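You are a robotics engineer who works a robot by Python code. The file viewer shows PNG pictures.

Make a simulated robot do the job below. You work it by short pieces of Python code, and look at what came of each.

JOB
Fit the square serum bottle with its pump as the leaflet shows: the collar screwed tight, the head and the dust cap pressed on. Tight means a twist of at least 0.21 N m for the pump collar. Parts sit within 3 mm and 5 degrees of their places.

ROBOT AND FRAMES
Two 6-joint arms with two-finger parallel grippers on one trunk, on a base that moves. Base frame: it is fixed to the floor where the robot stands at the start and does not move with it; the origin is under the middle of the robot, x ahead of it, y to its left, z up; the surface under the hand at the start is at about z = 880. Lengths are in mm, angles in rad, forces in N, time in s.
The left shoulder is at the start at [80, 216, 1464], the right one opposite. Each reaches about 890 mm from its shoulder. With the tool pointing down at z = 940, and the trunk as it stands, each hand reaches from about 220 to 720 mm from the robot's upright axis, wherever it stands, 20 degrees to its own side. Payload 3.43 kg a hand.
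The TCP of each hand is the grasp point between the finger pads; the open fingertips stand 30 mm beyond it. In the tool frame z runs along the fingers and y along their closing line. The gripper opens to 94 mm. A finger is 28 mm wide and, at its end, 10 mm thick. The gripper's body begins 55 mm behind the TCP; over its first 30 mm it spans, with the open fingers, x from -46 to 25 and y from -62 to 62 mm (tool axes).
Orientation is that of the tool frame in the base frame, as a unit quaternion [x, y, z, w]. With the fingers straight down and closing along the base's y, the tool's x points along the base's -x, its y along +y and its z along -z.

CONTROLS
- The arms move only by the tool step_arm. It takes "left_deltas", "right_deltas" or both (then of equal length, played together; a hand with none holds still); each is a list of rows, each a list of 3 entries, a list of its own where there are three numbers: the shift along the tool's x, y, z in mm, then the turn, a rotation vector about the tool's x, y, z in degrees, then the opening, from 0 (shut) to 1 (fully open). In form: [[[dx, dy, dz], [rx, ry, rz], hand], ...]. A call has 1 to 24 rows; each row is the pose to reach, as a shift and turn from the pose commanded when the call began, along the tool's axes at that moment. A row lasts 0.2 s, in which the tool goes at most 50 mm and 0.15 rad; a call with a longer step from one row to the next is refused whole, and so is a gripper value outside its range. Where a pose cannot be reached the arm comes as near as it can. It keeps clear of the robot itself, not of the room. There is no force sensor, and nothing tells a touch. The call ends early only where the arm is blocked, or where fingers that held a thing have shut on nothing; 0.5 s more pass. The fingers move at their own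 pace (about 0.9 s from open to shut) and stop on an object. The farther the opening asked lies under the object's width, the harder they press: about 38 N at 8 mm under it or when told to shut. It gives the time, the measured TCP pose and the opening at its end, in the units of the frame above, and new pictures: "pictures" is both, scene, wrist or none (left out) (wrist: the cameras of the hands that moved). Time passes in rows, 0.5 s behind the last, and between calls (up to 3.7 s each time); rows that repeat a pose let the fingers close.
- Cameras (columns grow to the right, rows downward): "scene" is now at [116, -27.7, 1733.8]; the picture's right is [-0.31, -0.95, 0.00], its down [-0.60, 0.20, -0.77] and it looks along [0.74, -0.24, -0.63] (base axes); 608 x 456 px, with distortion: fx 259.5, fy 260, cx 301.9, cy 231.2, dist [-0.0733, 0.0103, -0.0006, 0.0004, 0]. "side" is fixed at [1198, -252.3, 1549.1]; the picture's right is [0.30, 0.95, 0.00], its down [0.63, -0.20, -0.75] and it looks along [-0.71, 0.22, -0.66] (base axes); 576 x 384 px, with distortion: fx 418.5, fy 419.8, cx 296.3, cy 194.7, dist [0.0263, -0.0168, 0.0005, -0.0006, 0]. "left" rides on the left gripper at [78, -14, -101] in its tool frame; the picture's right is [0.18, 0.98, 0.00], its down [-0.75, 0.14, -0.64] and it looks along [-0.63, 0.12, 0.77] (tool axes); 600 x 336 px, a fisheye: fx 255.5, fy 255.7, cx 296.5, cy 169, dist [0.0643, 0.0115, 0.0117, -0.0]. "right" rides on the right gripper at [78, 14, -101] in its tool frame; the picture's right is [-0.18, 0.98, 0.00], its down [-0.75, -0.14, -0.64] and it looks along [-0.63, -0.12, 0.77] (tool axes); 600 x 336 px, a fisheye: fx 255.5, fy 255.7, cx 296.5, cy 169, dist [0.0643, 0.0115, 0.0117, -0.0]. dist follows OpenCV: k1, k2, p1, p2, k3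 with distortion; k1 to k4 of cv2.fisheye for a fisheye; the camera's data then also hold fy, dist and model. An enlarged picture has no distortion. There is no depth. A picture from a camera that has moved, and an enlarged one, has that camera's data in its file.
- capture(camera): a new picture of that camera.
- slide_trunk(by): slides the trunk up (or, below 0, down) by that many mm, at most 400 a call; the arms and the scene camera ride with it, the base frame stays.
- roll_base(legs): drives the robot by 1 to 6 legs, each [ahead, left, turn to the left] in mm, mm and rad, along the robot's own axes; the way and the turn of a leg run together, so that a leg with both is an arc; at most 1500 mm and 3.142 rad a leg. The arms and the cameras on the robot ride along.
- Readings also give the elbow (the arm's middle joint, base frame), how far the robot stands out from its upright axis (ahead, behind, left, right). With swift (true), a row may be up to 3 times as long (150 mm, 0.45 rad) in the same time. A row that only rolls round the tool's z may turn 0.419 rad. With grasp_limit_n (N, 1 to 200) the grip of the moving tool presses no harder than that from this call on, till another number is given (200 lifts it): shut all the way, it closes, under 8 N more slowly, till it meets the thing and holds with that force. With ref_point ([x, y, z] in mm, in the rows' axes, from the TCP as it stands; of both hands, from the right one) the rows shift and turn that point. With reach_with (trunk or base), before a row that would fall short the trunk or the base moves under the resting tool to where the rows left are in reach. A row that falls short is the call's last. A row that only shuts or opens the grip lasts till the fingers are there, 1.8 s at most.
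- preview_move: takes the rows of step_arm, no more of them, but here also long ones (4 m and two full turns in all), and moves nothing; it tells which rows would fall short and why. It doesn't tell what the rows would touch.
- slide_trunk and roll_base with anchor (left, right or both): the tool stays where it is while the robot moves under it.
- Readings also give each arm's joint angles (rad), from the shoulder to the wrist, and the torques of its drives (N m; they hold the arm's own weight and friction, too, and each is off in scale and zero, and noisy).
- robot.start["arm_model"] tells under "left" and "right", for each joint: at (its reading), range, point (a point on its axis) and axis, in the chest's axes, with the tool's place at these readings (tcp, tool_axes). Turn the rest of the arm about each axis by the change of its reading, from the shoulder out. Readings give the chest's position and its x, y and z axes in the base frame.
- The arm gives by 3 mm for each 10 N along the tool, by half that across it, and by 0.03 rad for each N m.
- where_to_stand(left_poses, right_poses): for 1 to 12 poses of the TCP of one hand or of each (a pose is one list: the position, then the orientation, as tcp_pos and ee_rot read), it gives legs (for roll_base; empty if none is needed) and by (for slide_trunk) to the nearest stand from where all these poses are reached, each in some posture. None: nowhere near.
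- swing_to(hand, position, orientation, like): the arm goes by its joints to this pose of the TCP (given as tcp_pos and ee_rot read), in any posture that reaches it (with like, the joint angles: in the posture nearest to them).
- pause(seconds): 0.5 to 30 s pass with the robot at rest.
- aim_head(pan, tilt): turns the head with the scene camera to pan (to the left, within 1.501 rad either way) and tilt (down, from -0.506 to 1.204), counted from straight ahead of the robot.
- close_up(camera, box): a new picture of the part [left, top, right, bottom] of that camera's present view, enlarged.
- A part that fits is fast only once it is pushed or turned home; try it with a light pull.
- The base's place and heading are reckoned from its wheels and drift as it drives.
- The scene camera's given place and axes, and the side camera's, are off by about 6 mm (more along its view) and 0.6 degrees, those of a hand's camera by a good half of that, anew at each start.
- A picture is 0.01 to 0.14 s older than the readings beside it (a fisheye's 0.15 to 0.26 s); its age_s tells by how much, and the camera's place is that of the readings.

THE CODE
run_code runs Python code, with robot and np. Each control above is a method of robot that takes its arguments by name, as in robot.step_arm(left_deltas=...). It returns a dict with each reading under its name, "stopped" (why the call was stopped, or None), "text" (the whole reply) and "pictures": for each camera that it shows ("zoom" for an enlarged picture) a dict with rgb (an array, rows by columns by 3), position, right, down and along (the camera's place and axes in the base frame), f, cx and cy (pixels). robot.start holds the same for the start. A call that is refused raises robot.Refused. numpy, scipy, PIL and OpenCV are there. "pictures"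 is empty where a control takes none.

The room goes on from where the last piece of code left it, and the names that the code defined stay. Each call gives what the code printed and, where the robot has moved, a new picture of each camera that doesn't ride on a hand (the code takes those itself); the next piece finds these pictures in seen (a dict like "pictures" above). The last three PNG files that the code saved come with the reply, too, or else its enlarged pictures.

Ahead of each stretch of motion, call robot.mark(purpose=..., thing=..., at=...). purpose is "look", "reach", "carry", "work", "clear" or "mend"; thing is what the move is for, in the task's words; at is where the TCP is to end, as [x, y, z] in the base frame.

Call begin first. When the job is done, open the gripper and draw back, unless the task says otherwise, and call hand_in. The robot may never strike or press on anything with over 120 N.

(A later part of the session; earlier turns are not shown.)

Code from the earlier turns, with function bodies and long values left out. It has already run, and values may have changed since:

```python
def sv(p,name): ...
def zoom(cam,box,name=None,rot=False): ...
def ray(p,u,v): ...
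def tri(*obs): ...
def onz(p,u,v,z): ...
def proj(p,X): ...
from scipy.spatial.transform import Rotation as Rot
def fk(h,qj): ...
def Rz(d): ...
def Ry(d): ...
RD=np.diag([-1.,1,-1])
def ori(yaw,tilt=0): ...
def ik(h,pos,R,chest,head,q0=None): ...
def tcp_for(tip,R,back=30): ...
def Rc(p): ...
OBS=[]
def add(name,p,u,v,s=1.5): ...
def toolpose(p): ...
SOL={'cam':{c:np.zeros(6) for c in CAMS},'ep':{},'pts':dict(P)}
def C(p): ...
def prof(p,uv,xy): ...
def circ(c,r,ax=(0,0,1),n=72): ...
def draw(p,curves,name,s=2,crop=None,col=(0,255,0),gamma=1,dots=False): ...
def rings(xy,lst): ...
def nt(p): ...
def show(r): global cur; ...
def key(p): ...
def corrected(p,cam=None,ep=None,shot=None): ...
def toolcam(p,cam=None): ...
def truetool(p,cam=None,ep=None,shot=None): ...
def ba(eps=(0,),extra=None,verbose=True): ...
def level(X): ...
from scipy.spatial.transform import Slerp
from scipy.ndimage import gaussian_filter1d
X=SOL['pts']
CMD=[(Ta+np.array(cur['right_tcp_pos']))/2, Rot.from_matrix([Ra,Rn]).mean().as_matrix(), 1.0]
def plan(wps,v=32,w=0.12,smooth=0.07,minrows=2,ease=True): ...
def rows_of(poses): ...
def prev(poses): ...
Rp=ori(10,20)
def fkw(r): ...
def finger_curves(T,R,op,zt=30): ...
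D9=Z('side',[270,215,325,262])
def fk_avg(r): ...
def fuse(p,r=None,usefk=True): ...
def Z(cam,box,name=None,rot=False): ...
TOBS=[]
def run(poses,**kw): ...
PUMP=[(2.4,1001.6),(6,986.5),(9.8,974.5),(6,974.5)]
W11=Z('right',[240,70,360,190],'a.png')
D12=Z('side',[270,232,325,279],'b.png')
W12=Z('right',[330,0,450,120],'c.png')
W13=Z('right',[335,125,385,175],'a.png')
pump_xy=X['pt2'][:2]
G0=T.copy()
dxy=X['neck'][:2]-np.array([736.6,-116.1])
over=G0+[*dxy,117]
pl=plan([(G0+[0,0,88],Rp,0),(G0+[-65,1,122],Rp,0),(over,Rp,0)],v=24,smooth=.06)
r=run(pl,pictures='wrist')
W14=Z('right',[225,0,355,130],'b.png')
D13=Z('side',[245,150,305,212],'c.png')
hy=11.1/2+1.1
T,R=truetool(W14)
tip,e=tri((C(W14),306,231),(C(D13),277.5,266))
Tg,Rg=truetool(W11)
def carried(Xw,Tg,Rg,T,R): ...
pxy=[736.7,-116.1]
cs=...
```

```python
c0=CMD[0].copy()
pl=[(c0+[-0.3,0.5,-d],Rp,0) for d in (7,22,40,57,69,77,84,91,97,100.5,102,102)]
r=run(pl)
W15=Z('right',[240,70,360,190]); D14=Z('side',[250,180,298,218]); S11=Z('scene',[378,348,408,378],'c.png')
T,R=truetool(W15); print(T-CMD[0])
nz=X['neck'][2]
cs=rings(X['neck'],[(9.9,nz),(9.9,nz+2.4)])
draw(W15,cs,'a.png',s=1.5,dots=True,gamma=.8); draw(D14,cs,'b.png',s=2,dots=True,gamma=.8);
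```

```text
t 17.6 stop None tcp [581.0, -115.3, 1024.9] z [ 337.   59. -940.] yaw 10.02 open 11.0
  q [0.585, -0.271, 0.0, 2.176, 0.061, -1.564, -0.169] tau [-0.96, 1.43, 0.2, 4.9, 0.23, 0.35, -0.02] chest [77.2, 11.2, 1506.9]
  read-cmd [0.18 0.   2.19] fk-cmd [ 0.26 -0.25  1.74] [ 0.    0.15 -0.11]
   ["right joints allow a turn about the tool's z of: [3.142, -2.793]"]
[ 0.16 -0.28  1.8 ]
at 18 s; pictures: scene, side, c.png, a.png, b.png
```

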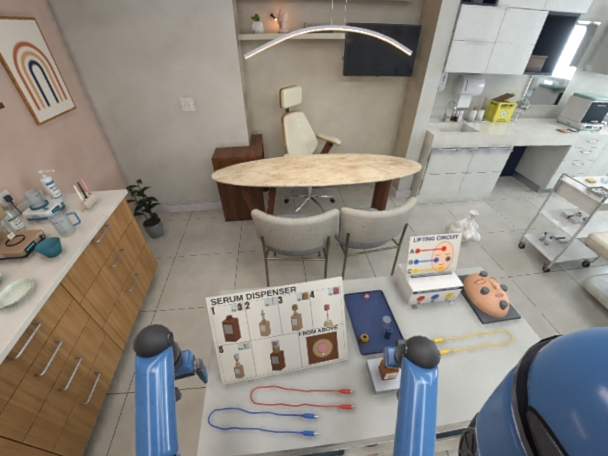

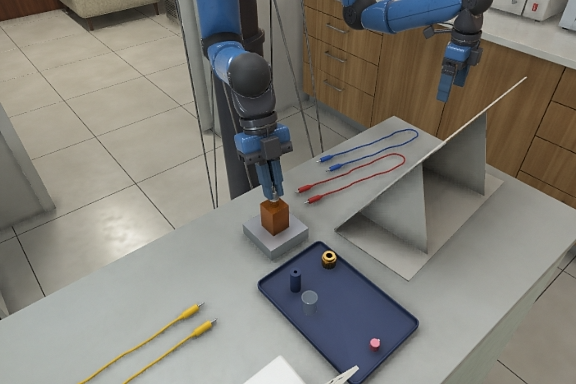

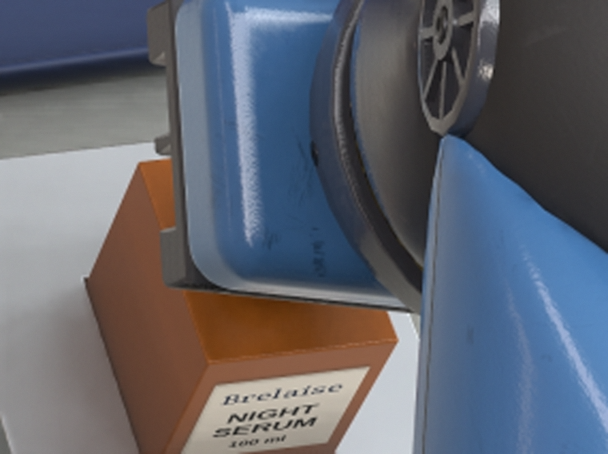

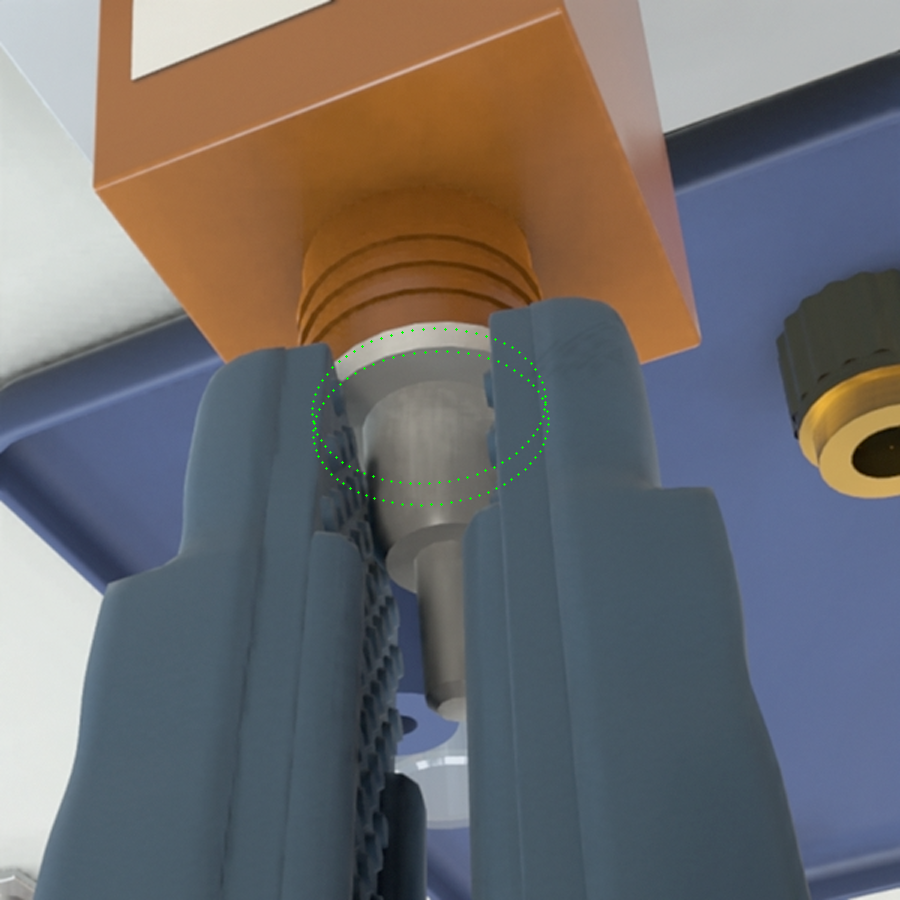

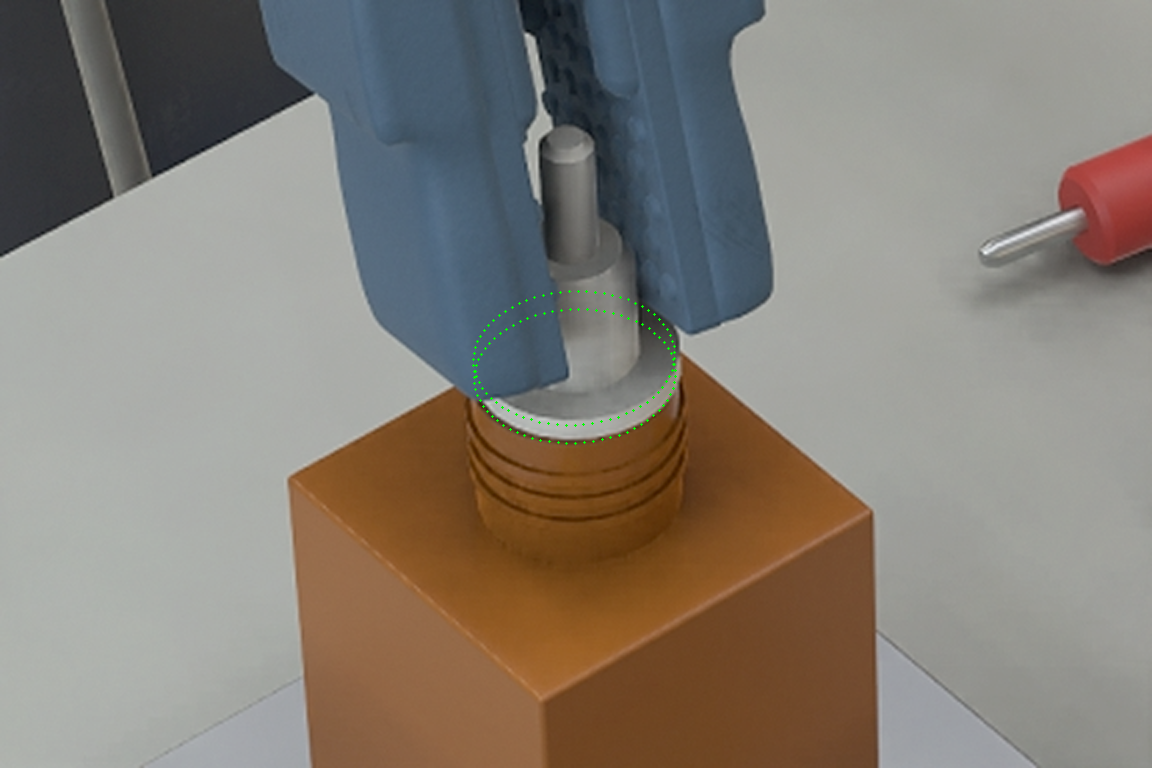

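```python
for n,u,v in [('bt_right',63.5,125),('bt_front',375.5,8),('bt_left',467,229.5)]: add(n,W15,u,v)
for p,uv,xt in [(D14,(284,188),(-14,-hy,29.8)),(D14,(345,167),(-14,hy,29.8))]: TOBS.append((xt,p,W15,*uv,2))
OBS[:]=[o for o in OBS if not(o[1] is D9 and o[0]=='collar_top')]
ba(extra=level)
d=X['hold_left']-X['hold_front']+X['hold_back']-X['hold_right']; ang=np.degrees(np.arctan2(d[1],d[0])); print(ang)
nv=Rz(ang)[:,0]; tv=Rz(ang)[:,1]
D15=Z('side',[305,235,365,280]); S12=Z('scene',[348,322,384,360])
cc=X['collar_top'].copy()
def line(t,z,a=-25,b=60): return np.array([[*(cc+nv*s+tv*t)[:2],z] for s in np.linspace(a,b,30)])
Rcol=ori(165,0)
def tipbox(T,R,op):
    return [np.array([[14,s*op/2,30],[14,s*(op/2+11),30],[-14,s*(op/2+11),30],[-14,s*op/2,30],[14,s*op/2,30]])@R.T+T for s in(-1,1)]
cs=[line(30,892),line(26,884.3)]+rings(cc,[(15,884.6)])+tipbox(np.array([*cc[:2],922]),Rcol,42)
draw(D15,cs,'a.png',gamma=.6); draw(S12,cs,'b.png',gamma=.6); draw(W12,cs,'c.png',gamma=.6,s=1.5);
```

```text
scene [-0.94 -0.69  3.33] [ 0.17 -0.51 -0.37]
side [ 3.71  0.69 -1.05] [ 0.17 -0.18  0.12]
right [-0.35 -2.45  0.55] [-0.58 -0.21  0.1 ]
left [3.69 1.41 1.74] [-0.07 -0.06 -0.16]
ep 0 [-0.33  0.29] -0.5939161091001552
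cap_top [ 786.72 -105.9   919.29] [0.58 0.46 0.65]
collar_top [700.38 -34.52 909.28] [0.49 0.41 0.51]
head_top [891.6  -26.41 899.01] [0.7  0.55 0.64]
neck [ 590.91 -114.31  989.1 ] [0.33 0.3  0.33]
pt2 [ 736.77 -116.28 1001.73] [0.43 0.34 0.38]
pump_fl [ 736.58 -116.23  974.  ] [0.46 0.36 0.42]
pump_top [ 736.48 -116.21 1001.12] [0.41 0.33 0.38]
sleeve_top [ 736.34 -116.3   933.5 ] [0.43 0.33 0.4 ]
rms 0.5548912215102447
22.102670524810595
at 18 s; pictures: a.png, b.png, c.png
```

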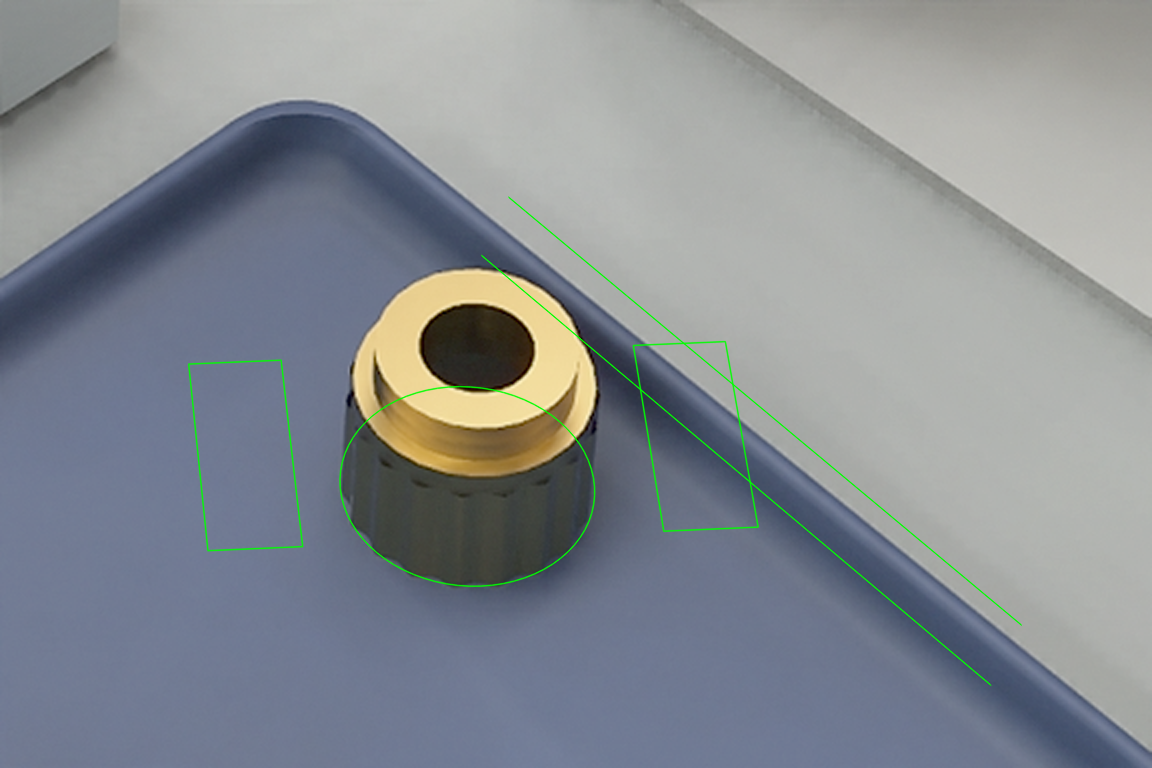

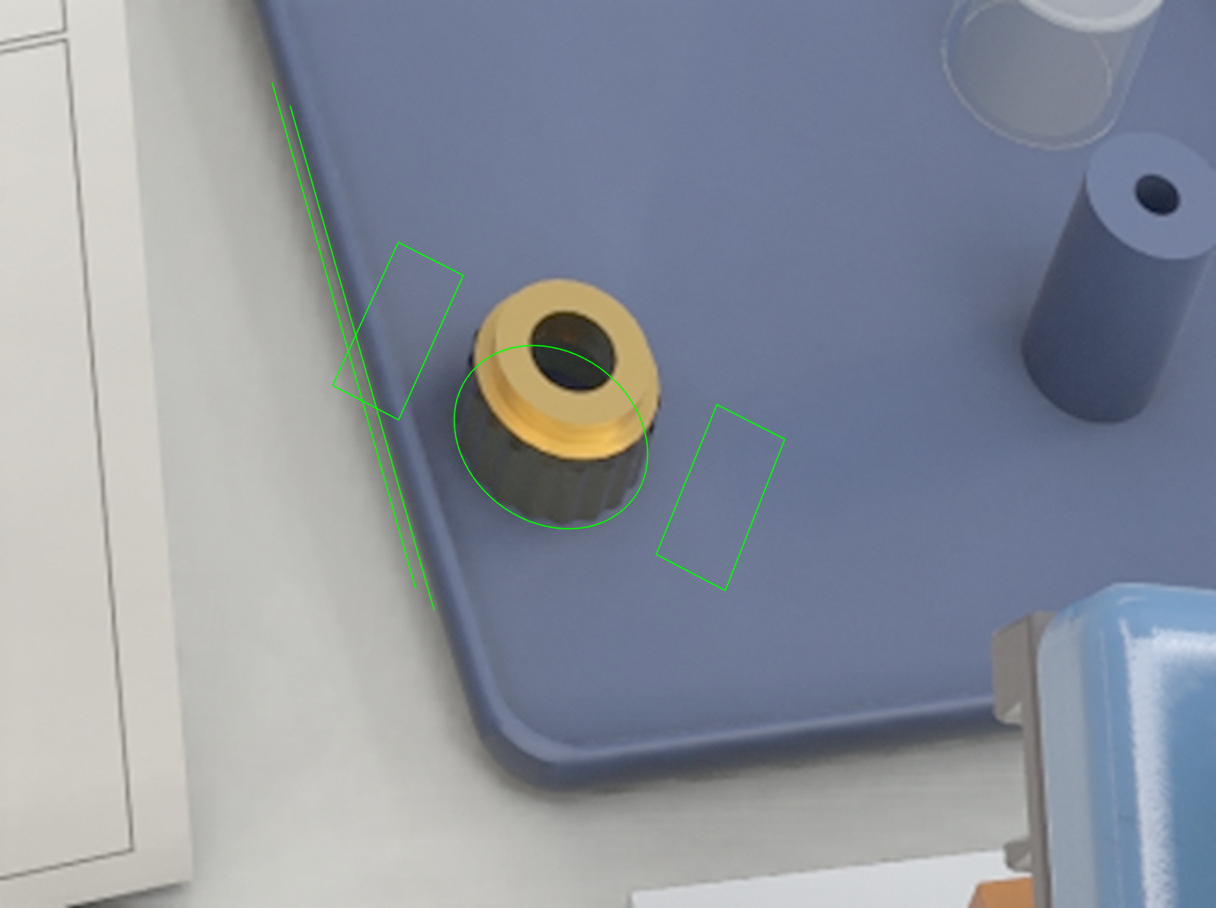

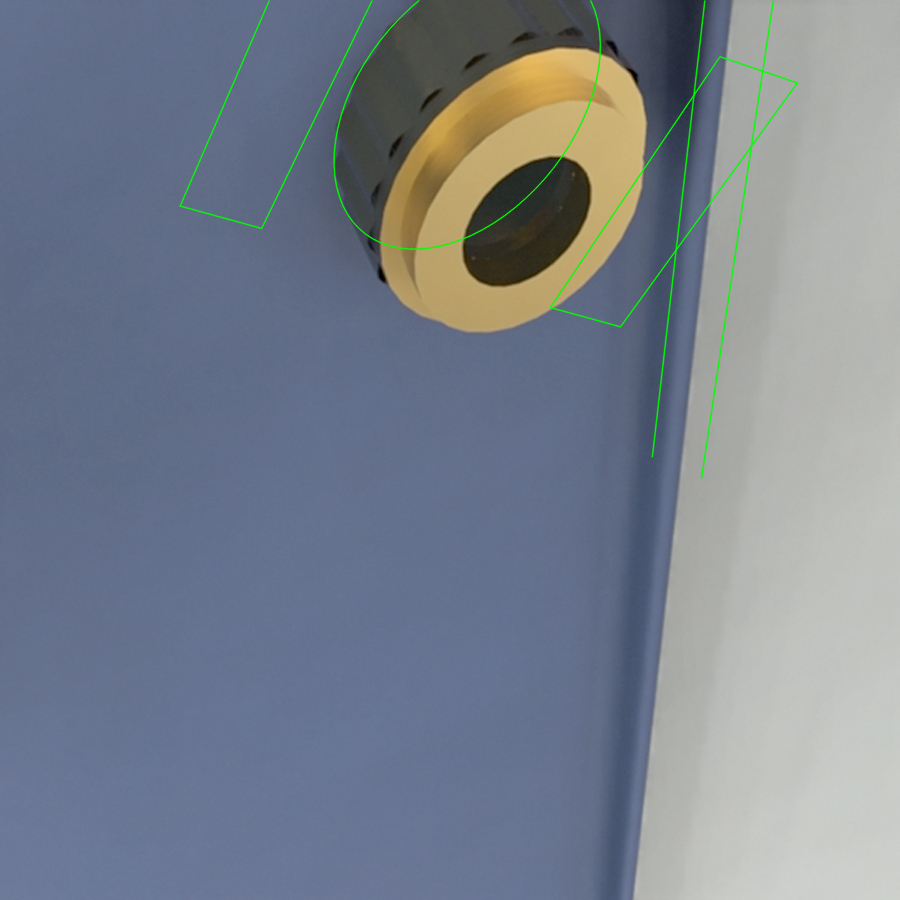

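```python
def lean(az,tilt,yaw): return Rz(az)@Ry(-tilt)@Rz(yaw-az)@RD
def finger_pts(T,R,op):
    g=np.array([[x,s*(op/2+y),z] for x in(-14,-7,0,7,14) for s in(-1,1) for y in(0,6,12) for z in(30,20,10,0,-20)])
    cam=np.array([[78+a,14+b,-101+c] for a in(-22,22) for b in(-22,22) for c in(-22,22)])
    body=np.array([[x,y,-55] for x in(-46,25) for y in(-62,0,62)])
    return np.r_[g,cam,body]@R.T+T
def cyl_d(Pp,xy,r,top):
    a=np.linalg.norm(Pp[:,:2]-xy[:2],axis=1)-r; b=Pp[:,2]-top
    return np.where((a<0)&(b<0),np.maximum(a,b),np.hypot(np.maximum(a,0),np.maximum(b,0))).min()
def check(pl,obst):
    pp,Rq=CMD[0],CMD[1]
    for p,R,o in pl:
        F=finger_pts(p,R,max(o*94,11))
        print(p+30*R[:,2],'step %.0f %.3f'%(np.linalg.norm(p-pp),Rot.from_matrix(Rq.T@R).magnitude()),'o %.2f'%o,[round(float(cyl_d(F,*ob))) for ob in obst]); pp,Rq=p,R
T,R=truetool(W15); print(T-CMD[0])
CMD[0]=CMD[0]+[0.3,-0.3,1.3]
nk=X['neck'].copy()
tip0=CMD[0]+30*Rp[:,2]
def wp(tip,R,o): return (tcp_for(tip,R),R,o)
CMD[2]=0.44
pl=plan([wp(tip0+[6,2,30],lean(10,19,28),0.44),wp([650,-75,1020],lean(10,11,80),0.44),wp([*cc[:2],935],lean(10,1,145),0.44),wp([*cc[:2],893],Rcol,0.44)],v=22,w=0.135,smooth=.04)
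check(pl,[(nk,2.5,1018.6),(nk,6,1005),(nk,29,973),(cc,15,909.5),(X['sleeve_top'],10.5,934)]); prev(pl)
```

```text
[-0.28 -0.36  2.06]
[ 592.08 -113.52 1000.06] step 4 0.045 o 0.44 [18, 14, 22, 135, 137]
[ 594.11 -112.78 1009.39] step 10 0.101 o 0.44 [17, 15, 30, 142, 138]
[ 597.34 -111.27 1018.95] step 10 0.123 o 0.44 [18, 17, 39, 148, 139]
[ 602.27 -108.06 1023.74] step 8 0.123 o 0.44 [17, 18, 43, 149, 137]
[ 608.75 -103.43 1024.37] step 8 0.123 o 0.44 [16, 18, 43, 146, 131]
[ 615.74  -98.43 1023.71] step 9 0.123 o 0.44 [18, 19, 42, 141, 125]
[ 622.79  -93.46 1022.93] step 9 0.123 o 0.44 [21, 21, 42, 136, 120]
[ 629.85  -88.55 1022.15] step 9 0.123 o 0.44 [25, 25, 41, 131, 116]
[ 636.92  -83.72 1021.32] step 9 0.123 o 0.44 [29, 28, 41, 126, 112]
[ 643.89  -78.99 1019.92] step 9 0.123 o 0.44 [32, 31, 40, 121, 107]
[ 650.42  -74.4  1016.15] step 9 0.123 o 0.44 [37, 35, 38, 114, 101]
[ 656.22  -69.64 1009.02] step 11 0.123 o 0.44 [40, 39, 34, 105, 93]
[ 661.66  -65.06 1000.19] step 12 0.123 o 0.44 [45, 44, 31, 95, 85]
[667.03 -60.58 991.07] step 12 0.123 o 0.44 [50, 49, 32, 85, 79]
[672.4  -56.17 981.94] step 12 0.123 o 0.44 [46, 56, 37, 75, 75]
[677.77 -51.83 972.81] step 12 0.123 o 0.44 [47, 55, 44, 65, 72]
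[683.16 -47.57 963.7 ] step 12 0.123 o 0.44 [53, 58, 51, 56, 71]
[688.56 -43.38 954.59] step 12 0.123 o 0.44 [63, 65, 58, 46, 66]
[693.79 -39.41 945.28] step 12 0.123 o 0.44 [62, 62, 63, 36, 60]
[697.89 -36.4  934.83] step 12 0.123 o 0.44 [61, 59, 57, 26, 54]
[699.91 -34.86 922.09] step 13 0.123 o 0.44 [58, 55, 46, 14, 51]
[700.34 -34.52 907.74] step 14 0.123 o 0.44 [56, 52, 35, 6, 48]
[700.38 -34.51 897.03] step 11 0.089 o 0.44 [56, 52, 30, 6, 46]
[700.38 -34.52 893.  ] step 4 0.034 o 0.44 [56, 52, 30, 6, 45]
24 rows: every row is in reach
at 18 s; pictures: scene, side
```

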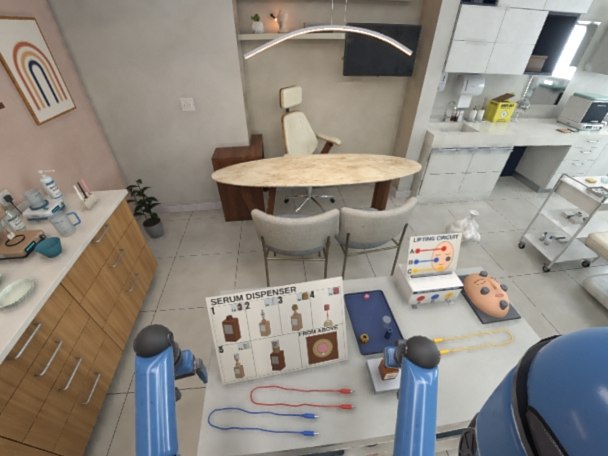

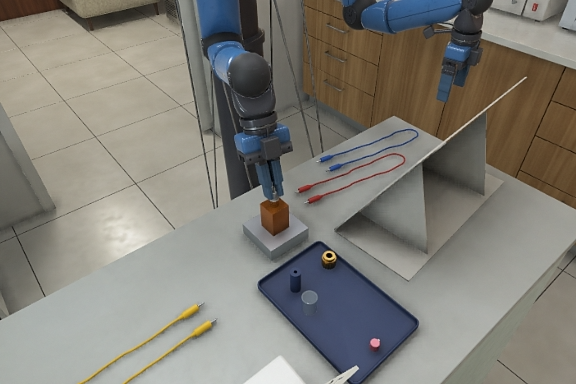

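```python
def plan(wps,v=32,w=0.12,smooth=0.07,minrows=2,ease=True,settle=True):
    Ps=np.array([CMD[0]]+[p[0] for p in wps],float); Rs=Rot.from_matrix([CMD[1]]+[p[1] for p in wps]); Os=np.array([CMD[2]]+[p[2] for p in wps])
    seg=[max(np.linalg.norm(Ps[i+1]-Ps[i])/v,(Rs[i].inv()*Rs[i+1]).magnitude()/w,1e-3) for i in range(len(wps))]
    s=np.r_[0,np.cumsum(seg)]; M=400; g=np.linspace(0,s[-1],M)
    Pg=np.stack([np.interp(g,s,Ps[:,k]) for k in range(3)],1)
    if smooth and len(wps)>1:
        ext=np.r_[2*Pg[0]-Pg[:0:-1],Pg,2*Pg[-1]-Pg[-2::-1]]; Pg=gaussian_filter1d(ext,smooth*M,axis=0)[M-1:2*M-1]
    n=int(min(24-settle,max(minrows,np.ceil(s[-1]*(1.15 if ease else 1)))))
    u=np.arange(1,n+1)/n
    if ease and n>2:
        vel=np.minimum(1,np.minimum(np.arange(n)+.8,np.arange(n)[::-1]+.6)/2.2); u=np.cumsum(vel)/vel.sum()
    if settle: u=np.r_[u[:-1],u[-1]-0.08*(u[-1]-u[-2]),1]
    sl=Slerp(s,Rs); uu=np.clip(u*s[-1],0,s[-1])
    return [(np.array([np.interp(a,g,Pg[:,k]) for k in range(3)]),sl(a).as_matrix(),float(np.interp(a,s,Os))) for a in uu]
robot.mark(purpose='clear',thing='pump',at=[float(x) for x in CMD[0]])
r=run([(CMD[0],CMD[1],0.44)])
pl=plan([wp(tip0+[6,2,30],lean(10,19,28),0.44),wp([650,-75,1020],lean(10,11,80),0.44),wp([*cc[:2],935],lean(10,1,145),0.44),wp([*cc[:2],893.5],Rcol,0.44)],v=22,w=0.135,smooth=.04)
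robot.mark(purpose='reach',thing='pump collar',at=[float(x) for x in pl[-1][0]])
if r['right_opening']>35:
    r=run(pl,pictures='wrist')
    W16=Z('right',[230,60,370,200]); D16=Z('side',[305,235,365,280]); S13=Z('scene',[348,322,384,360])
    T,R=truetool(W16); print(T-CMD[0])
    COL=[(12,909.3),(6.6,909.3),(15,884.6)]
    cs=rings(cc,COL)+finger_curves(T,R,cur['right_opening']+2.2)
    draw(W16,cs,'a.png',s=1.5,gamma=.6); draw(D16,cs,'b.png',gamma=.6); draw(S13,cs,'c.png',gamma=.6)
```

```text
t 18.6 stop None tcp [579.7, -115.4, 1023.3] z [ 335.   59. -940.] yaw 10.02 open 41.1
  q [0.585, -0.274, 0.0, 2.178, 0.061, -1.562, -0.171] tau [-0.56, 1.5, 0.09, 4.88, 0.19, 0.36, -0.01] chest [77.5, 11.2, 1506.8]
  read-cmd [-1.42  0.2  -0.71] fk-cmd [-0.8   0.08  0.36] [-0.04  0.09 -0.01]
   ["right joints allow a turn about the tool's z of: [3.142, -2.793]"]
t 23.6 stop None tcp [699.4, -34.6, 924.4] z [   -4.     2. -1000.] yaw -194.82 open 41.1
  q [0.375, 0.265, 0.0, 1.302, 0.002, -1.569, -2.679] tau [-0.32, 7.76, 0.37, 4.0, 0.23, 0.14, -0.13] chest [77.2, 11.2, 1506.9]
  read-cmd [-0.98 -0.08  0.9 ] fk-cmd [-0.15 -0.59  0.4 ] [0.09 0.12 0.15]
   ["right joints allow a turn about the tool's z of: [5.585, -0.175]"]
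[-0.61 -0.68  0.73]
at 24 s; pictures: scene, side, a.png, b.png, c.png
```

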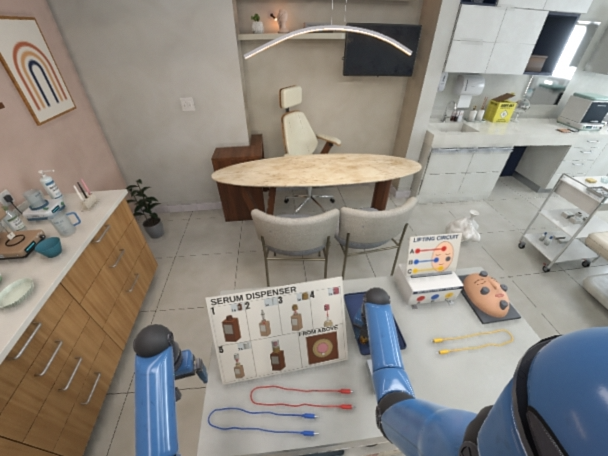

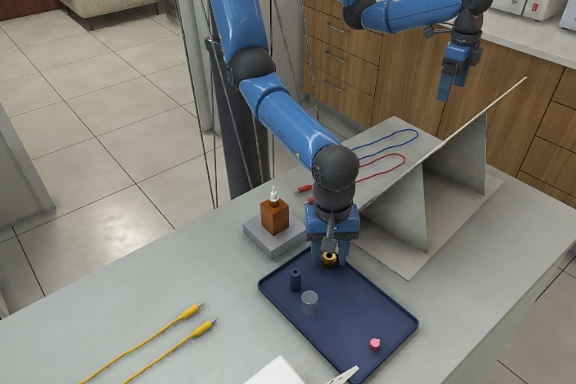

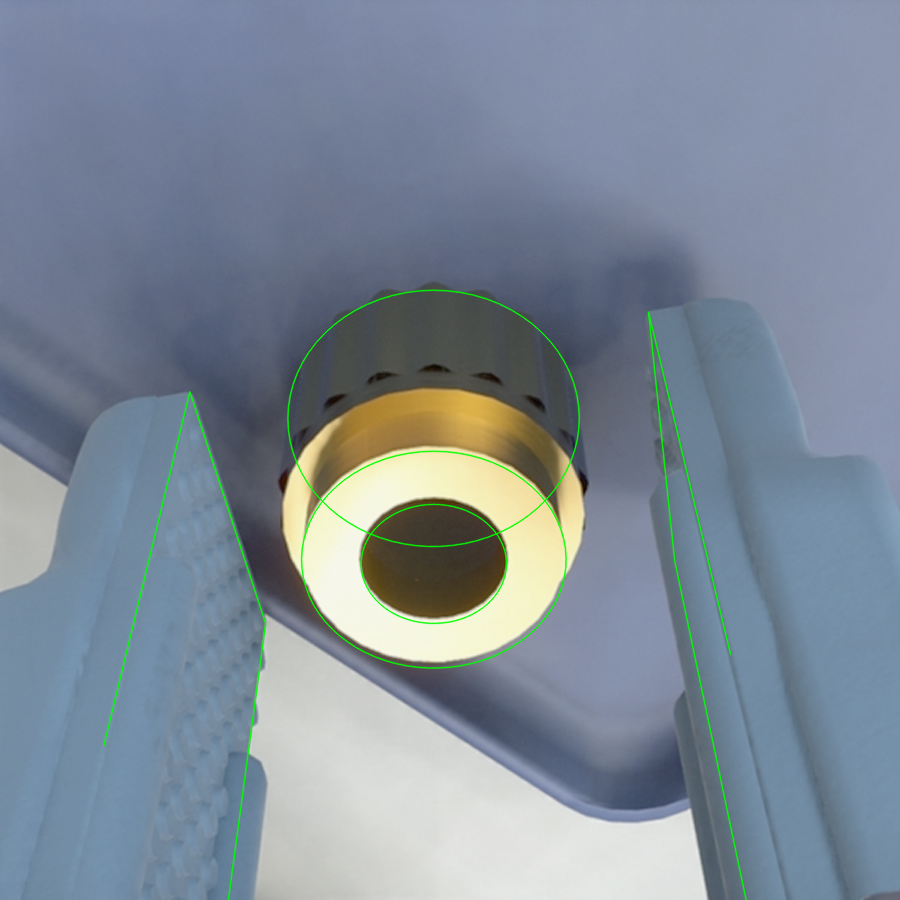

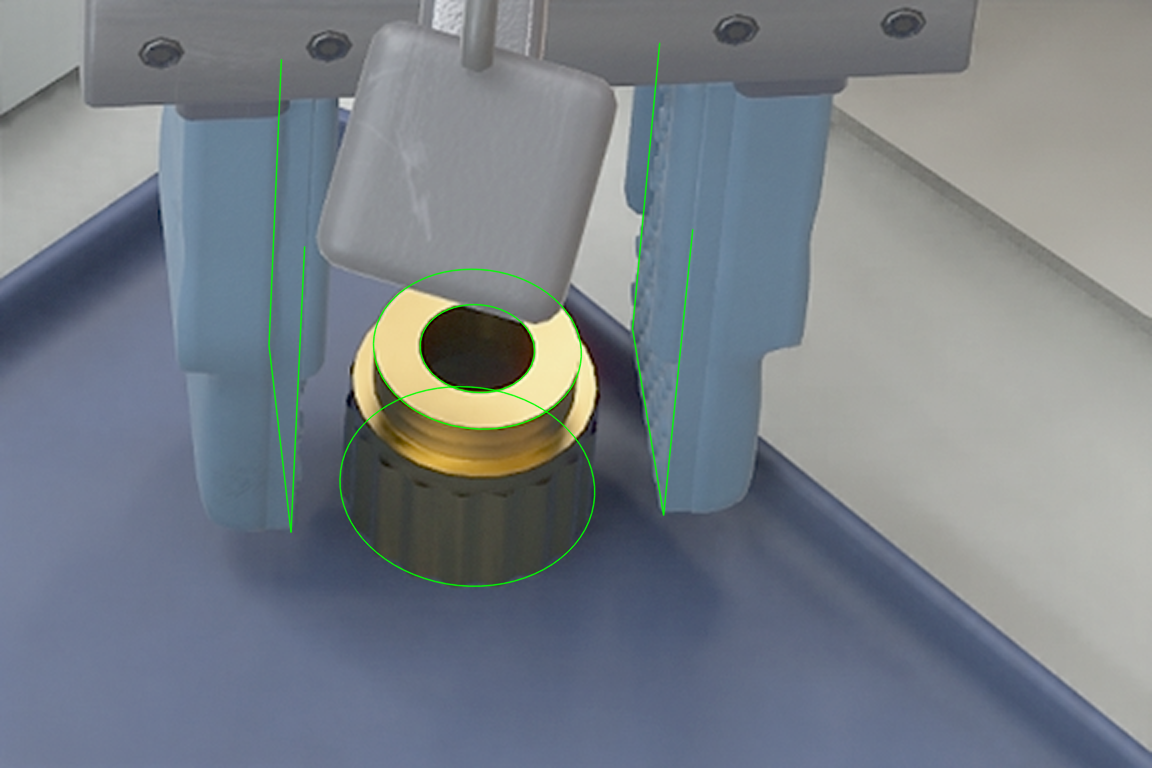

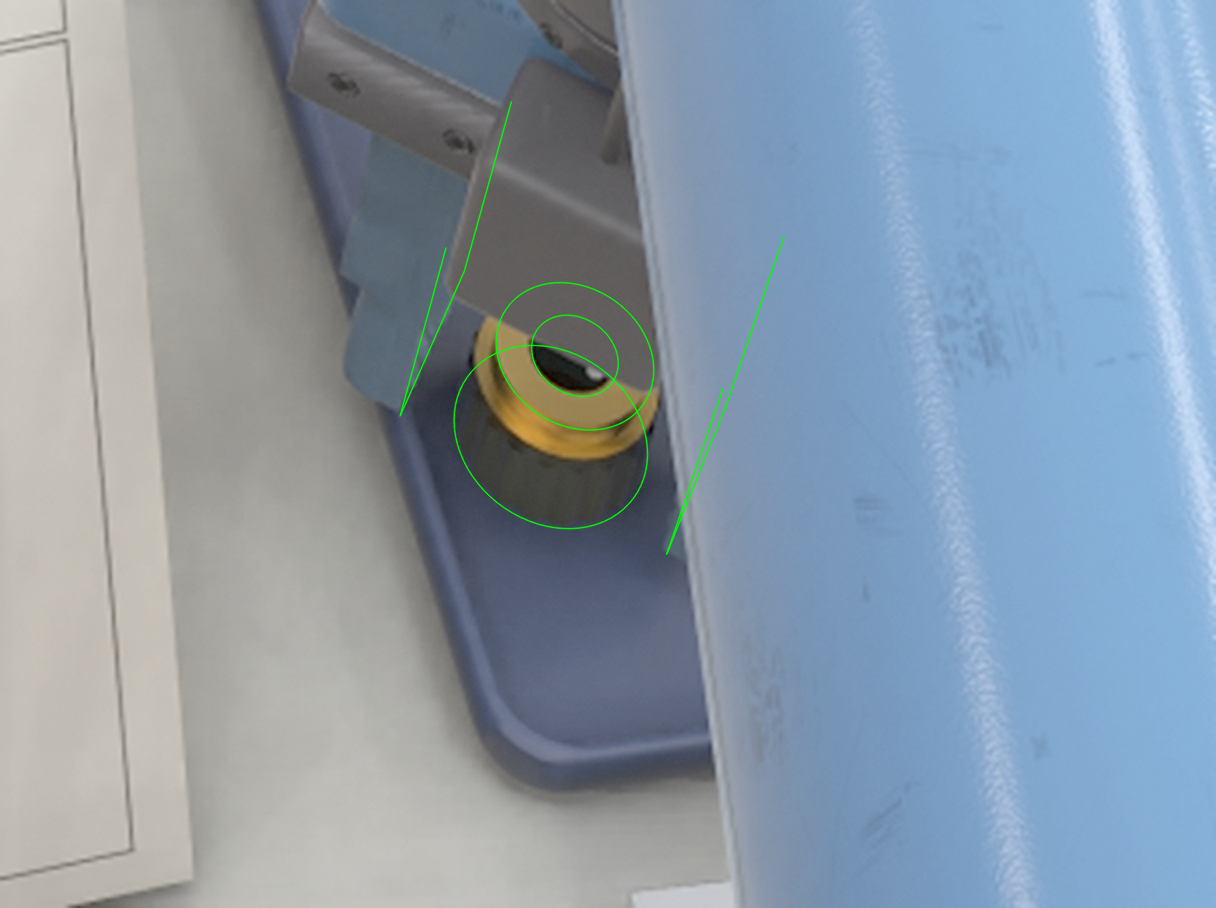

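```python
add('collar_top',W16,289.3,372); add('collar_top',D15,239,173.5); add('collar_top',S12,286.3,175.3)
hy=41.1/2+1.1
for p,uv,xt in [(D16,(145.5,264),(14,-hy,29.8)),(D16,(332,256),(14,hy,29.8)),(S13,(200.5,206),(-14,hy,29.8))]: TOBS.append((xt,p,W16,*uv,2))
ba(extra=level)
T,R=truetool(W16); cc=X['collar_top'].copy(); print(T-CMD[0], 'collar in tool',R.T@(cc-T), np.degrees(Rot.from_matrix(R@CMD[1].T).as_rotvec()))
D17=Z('side',[250,180,298,218])
draw(D17,rings(X['neck'],[(9.9,X['neck'][2]),(9.9,X['neck'][2]+2.4),(2.4,X['neck'][2]+29.4)]),'c.png',dots=True)
CMD[0]=T.copy(); CMD[1]=R.copy()
g=np.array([*cc[:2],923.2])
r=run([(g,Rcol,0.44),(g,Rcol,0)],grasp_limit_n=200)
W17=Z('right',[230,60,370,200]); D18=Z('side',[305,235,365,280])
T,R=truetool(W17); print(T-CMD[0])
cs=rings(cc,[(12,cc[2]),(6.6,cc[2]),(15,cc[2]-24.7)])+finger_curves(T,R,cur['right_opening']+2.2)
draw(W17,cs,'a.png',s=1.5,gamma=.6); draw(D18,cs,'b.png',gamma=.6)
```

```text
scene [-0.57 -1.66  1.94] [-0.22 -0.28 -0.44]
side [ 3.44 -0.08 -1.99] [ 0.12 -0.17  0.13]
right [-0.3  -2.38  0.44] [-0.56 -0.21  0.08]
left [4.21 1.21 1.46] [-0.06 -0.07 -0.13]
ep 0 [-0.13  0.23] -0.5846938443667767
cap_top [ 786.86 -105.88  918.94] [0.52 0.43 0.64]
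collar_top [700.51 -34.28 908.82] [0.38 0.33 0.44]
head_top [891.9  -26.24 898.57] [0.57 0.51 0.63]
neck [ 590.87 -114.33  988.94] [0.31 0.28 0.32]
pt2 [ 736.84 -116.25 1001.6 ] [0.4  0.32 0.38]
pump_fl [ 736.64 -116.22  973.79] [0.42 0.34 0.41]
pump_top [ 736.52 -116.21 1000.95] [0.38 0.31 0.38]
sleeve_top [ 736.42 -116.29  933.24] [0.37 0.3  0.38]
rms 9.237280308752023
  big (14, -21.650000000000002, 29.8) side [93.68 -4.91]
  big (14, 21.650000000000002, 29.8) side [-92.63   3.34]
  big (-14, 21.650000000000002, 29.8) scene [56.27 23.  ]
[-0.51 -0.2   1.07] collar in tool [ 0.55 -0.56 15.75] [0.11 0.17 0.15]
t 24.5 stop None tcp [700.1, -34.5, 924.4] z [    4.    -3. -1000.] yaw -195.06 open 27.7
  q [0.372, 0.265, 0.0, 1.302, -0.002, -1.566, -2.67] tau [-0.71, 6.71, 0.53, 3.55, -0.09, 0.1, 0.08] chest [76.2, 11.3, 1507.2]
  read-cmd [-0.41 -0.22  1.2 ] fk-cmd [ 0.12 -0.15  0.73] [-0.1  -0.09 -0.19]
   ["right joints allow a turn about the tool's z of: [5.585, -0.349]"]
[-0.48 -0.12  1.3 ]
at 25 s; pictures: scene, side, c.png, a.png, b.png
```

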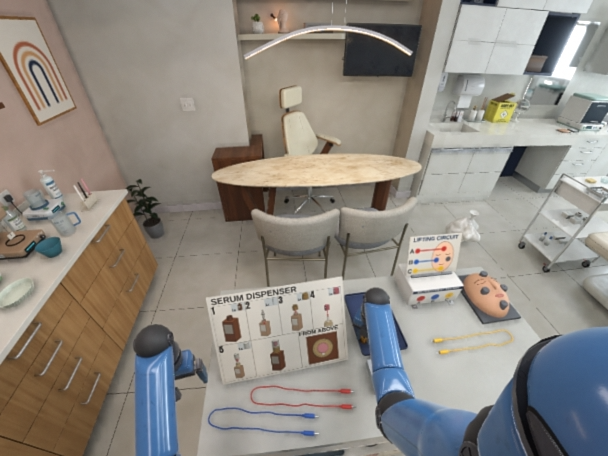

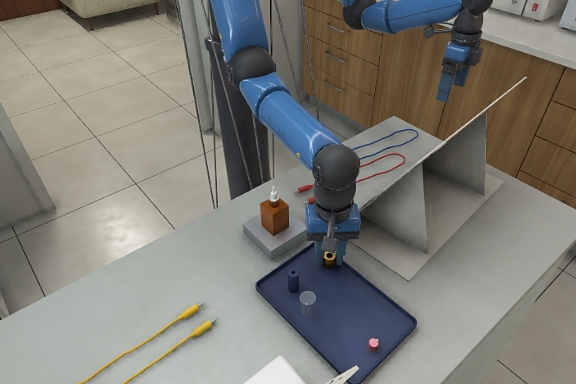

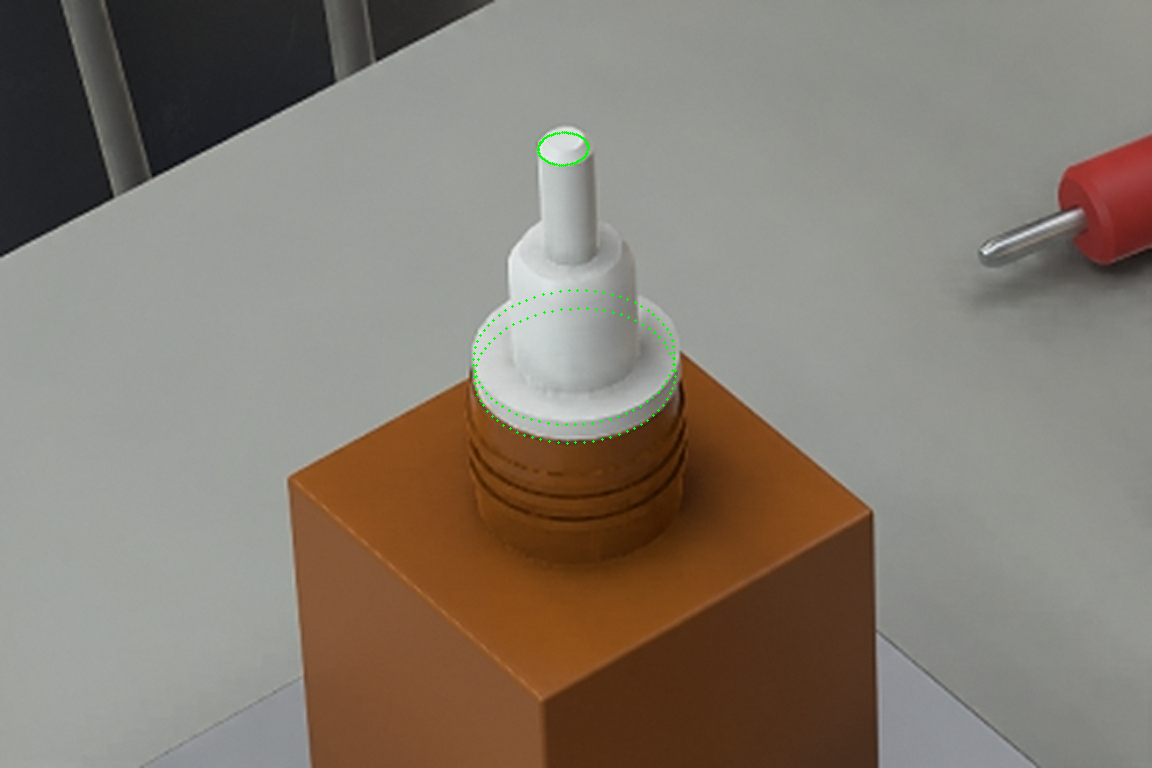

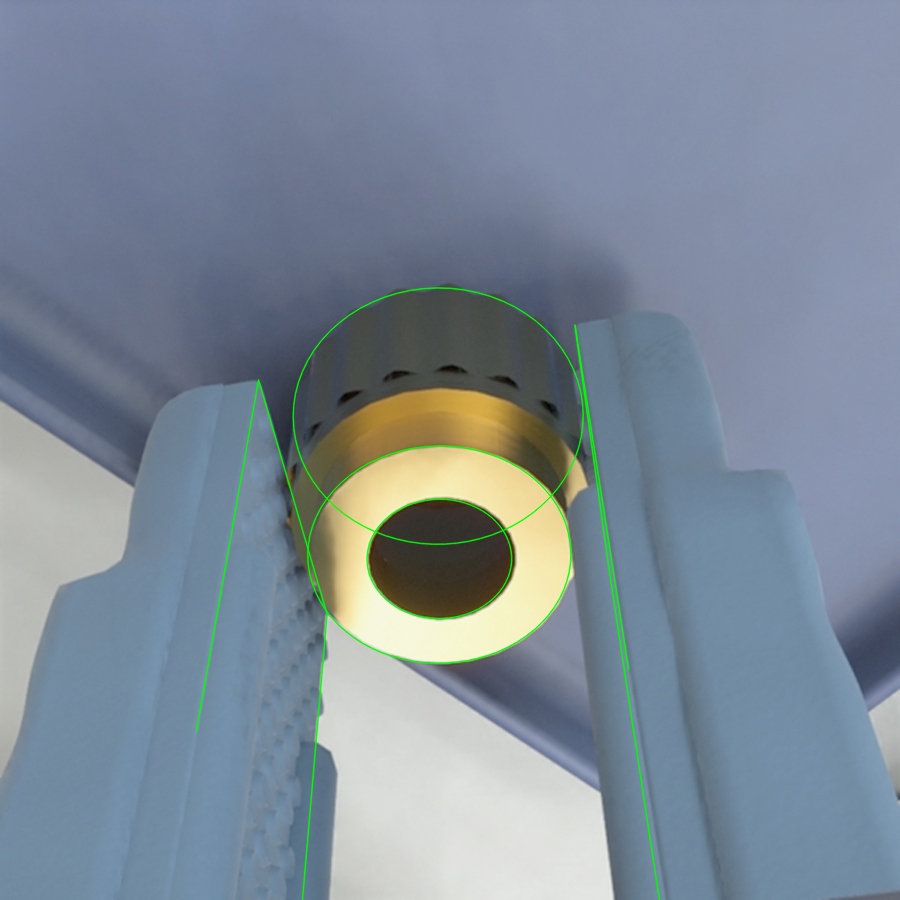

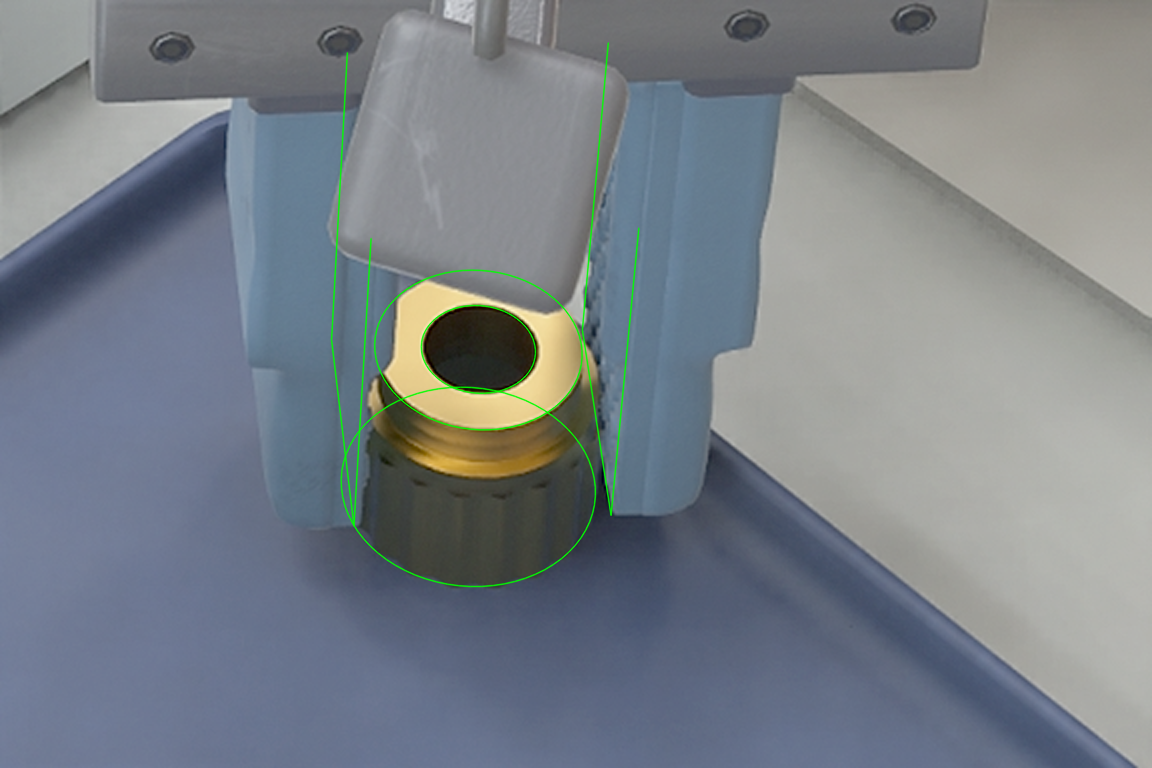

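```python
TOBS[-3:]=[((o[0][0],-o[0][1],o[0][2]),)+o[1:] for o in TOBS[-3:]]
add('collar2',W17,294.7,372.5); add('collar2',D18,240.5,174.5)
hy=27.7/2+1.1
for p,uv,xt in [(D18,(179.5,263),(14,hy,29.8)),(D18,(307.5,257.5),(14,-hy,29.8))]: TOBS.append((xt,p,W17,*uv,2))
SOL['pts']['collar2']=X['collar_top'].copy()
def level2(X): return np.r_[level(X),(X['collar2'][2]-X['collar_top'][2])/.1]
ba(extra=level2)
Tg,Rg=truetool(W17); print(Tg-CMD[0],'collar in tool',Rg.T@(X['collar2']-Tg), Rg[:,2]*1000)
D19=Z('side',[250,235,425,384],'a.png')
CMD[0]=CMD[0]+[-0.2,-0.1,0.2]
nk=X['neck'].copy()
ctop=Rg.T@(X['collar2']-Tg); cbot=ctop+[0,0,24.7]; print(ctop,cbot)
def wpb(b,R,o=0): return (np.array(b)-R@cbot,R,o)
b0=CMD[0]+CMD[1]@cbot
pl=plan([wpb(b0+[0,0,50],Rcol),wpb([660,-64,1020],lean(0,7,165)),wpb([nk[0]+8,nk[1]+6,1034],lean(0,9,165)),wpb([*nk[:2],1026],lean(0,7.5,165))],v=28,w=0.1,smooth=.06)
for p,R,o in pl: print(p+R@cbot, ik('right',p,R,np.array([77,11.1,1507]),33.15,q0=cur['right_joint angles']))
prev(pl)
```

```text
scene [-1.09 -0.71  3.54] [ 0.14 -0.5  -0.35]
side [ 3.97  0.7  -0.8 ] [ 0.16 -0.2   0.15]
right [-0.3  -2.42  0.55] [-0.58 -0.23  0.1 ]
left [3.62 1.45 1.88] [-0.07 -0.07 -0.15]
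ep 0 [-0.32  0.29] -0.6001962471547153
cap_top [ 786.73 -106.09  919.26] [0.49 0.4  0.61]
collar2 [700.79 -34.37 909.14] [0.42 0.34 0.42]
collar_top [700.52 -34.65 909.14] [0.34 0.28 0.4 ]
head_top [891.62 -26.69 898.98] [0.49 0.45 0.59]
neck [ 590.97 -114.42  989.05] [0.29 0.27 0.3 ]
pt2 [ 736.82 -116.42 1001.7 ] [0.39 0.3  0.37]
pump_fl [ 736.61 -116.39  973.95] [0.4  0.32 0.39]
pump_top [ 736.51 -116.36 1001.08] [0.36 0.29 0.36]
sleeve_top [ 736.37 -116.48  933.47] [0.33 0.27 0.36]
rms 0.5410096877840819
[-0.38  0.13  1.29] collar in tool [ 0.65  0.02 15.35] [    2.34    -2.11 -1000.  ]
[ 0.65  0.02 15.35] [ 0.65  0.02 40.05]
[700.93 -34.58 894.1 ] (array([ 0.37,  0.26,  0.  ,  1.34,  0.  , -1.6 , -2.67]), np.float64(2.375006449332733e-13))
[700.43 -34.9  918.12] (array([ 0.37,  0.26,  0.  ,  1.42,  0.  , -1.68, -2.67]), np.float64(2.4407152155865664e-13))
[694.57 -39.11 945.45] (array([ 0.38,  0.23,  0.  ,  1.55, -0.  , -1.76, -2.68]), np.float64(1.4210492384276318e-13))
[683.25 -47.29 970.72] (array([ 0.39,  0.18,  0.  ,  1.69, -0.01, -1.82, -2.69]), np.float64(8.305139052773628e-14))
[671.34 -55.86 995.75] (array([ 0.4 ,  0.14,  0.  ,  1.82, -0.02, -1.87, -2.71]), np.float64(3.617262207101555e-13))
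[ 657.21  -66.16 1016.72] (array([ 0.42,  0.09,  0.  ,  1.95, -0.02, -1.92, -2.73]), np.float64(3.5683898966503766e-13))
[ 635.84  -81.59 1025.47] (array([ 0.45,  0.03,  0.  ,  2.05, -0.02, -1.94, -2.76]), np.float64(1.8986974496403344e-13))
[ 612.87  -98.38 1030.19] (array([ 0.49, -0.04,  0.  ,  2.14, -0.01, -1.95, -2.8 ]), np.float64(1.728523703782476e-13))
[ 597.09 -110.15 1028.48] (array([ 0.53, -0.09,  0.  ,  2.18, -0.01, -1.95, -2.83]), np.float64(6.757865030985171e-12))
[ 591.46 -114.08 1026.21] (array([ 0.54, -0.09,  0.  ,  2.19, -0.01, -1.96, -2.84]), np.float64(1.8908612350019196e-13))
[ 590.97 -114.42 1026.  ] (array([ 0.54, -0.09,  0.  ,  2.19, -0.01, -1.96, -2.84]), np.float64(2.391085512817725e-13))
11 rows: every row is in reach
at 25 s; pictures: scene, side, a.png
```

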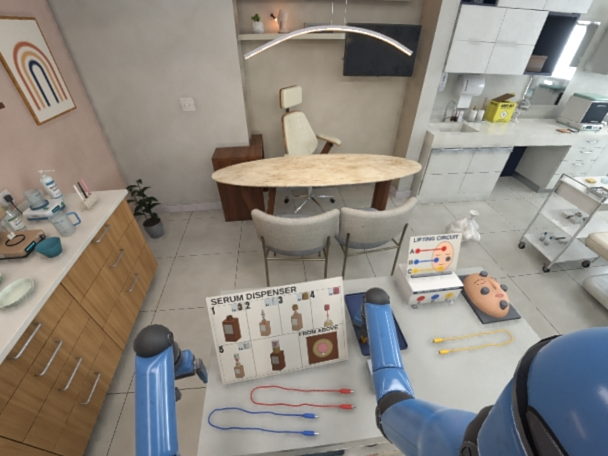

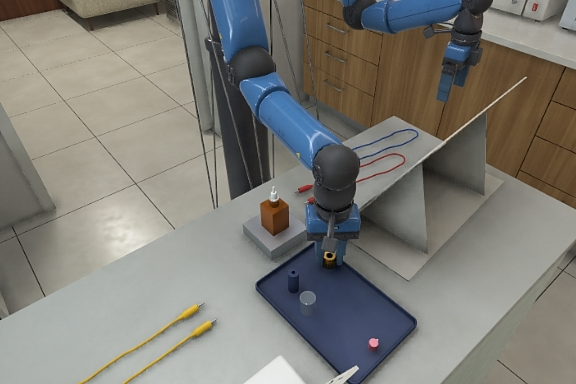

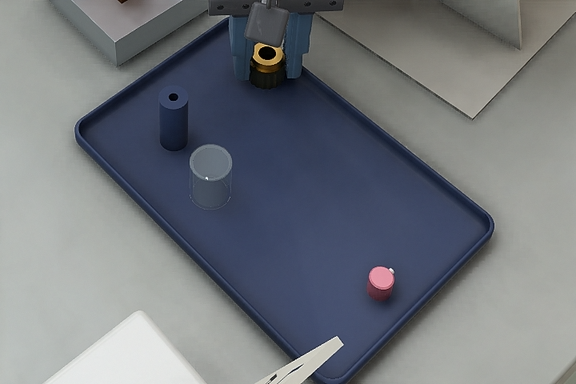

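```python
pl=plan([wpb(b0+[0,0,50],Rcol),wpb([660,-64,1020],lean(0,7,165)),wpb([nk[0]+8,nk[1]+6,1034],lean(0,9,165)),wpb([*nk[:2],1025],lean(0,7.5,165))],v=28,w=0.1,smooth=.06,settle=False)
pl+=[wpb([*nk[:2],z],lean(0,a,165)) for z,a in [(1017,5.2),(1008,2.8),(1000,0.9),(996.3,0.05),(996,0)]]
prev(pl)
robot.mark(purpose='carry',thing='pump collar',at=[float(nk[0]),float(nk[1]),1020.])
r=run(pl,pictures='wrist')
W18=Z('right',[220,30,380,190]); D20=Z('side',[245,172,305,218]); S14=Z('scene',[374,344,410,378])
T,R=truetool(W18); print(T-CMD[0], T+R@cbot-nk)
def colrings(T,R): return [circ(T+R@ctop,12,R[:,2]),circ(T+R@ctop,6.6,R[:,2]),circ(T+R@cbot,15,R[:,2])]
BT=lambda: [np.array([X[k] for k in ('bt_front','bt_left','bt_back','bt_right','bt_front')])]
cs=colrings(T,R)+BT()+rings(nk,[(2.4,nk[2]+29.4)])
draw(W18,cs,'a.png',s=1.5,gamma=.7); draw(D20,cs,'b.png',gamma=.7); draw(S14,cs,'c.png',gamma=.7)
```

```text
15 rows: every row is in reach
t 27.8 stop None tcp [591.1, -115.2, 1034.6] z [    3.    -4. -1000.] yaw -194.95 open 27.7
  q [0.541, -0.037, 0.0, 2.028, -0.005, -1.988, -2.843] tau [-1.77, 4.35, 0.36, 4.62, 0.05, -0.03, 0.06] chest [76.7, 10.5, 1506.7]
  read-cmd [ 0.75 -0.97 -1.45] fk-cmd [ 0.44 -0.37 -1.65] [-0.25 -0.19 -0.08]
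   ["right joints allow a turn about the tool's z of: [5.76, -0.175]"]
[ 0.3  -0.73 -1.5 ] [ 0.42 -0.92  5.45]
at 28 s; pictures: scene, side, a.png, b.png, c.png
```

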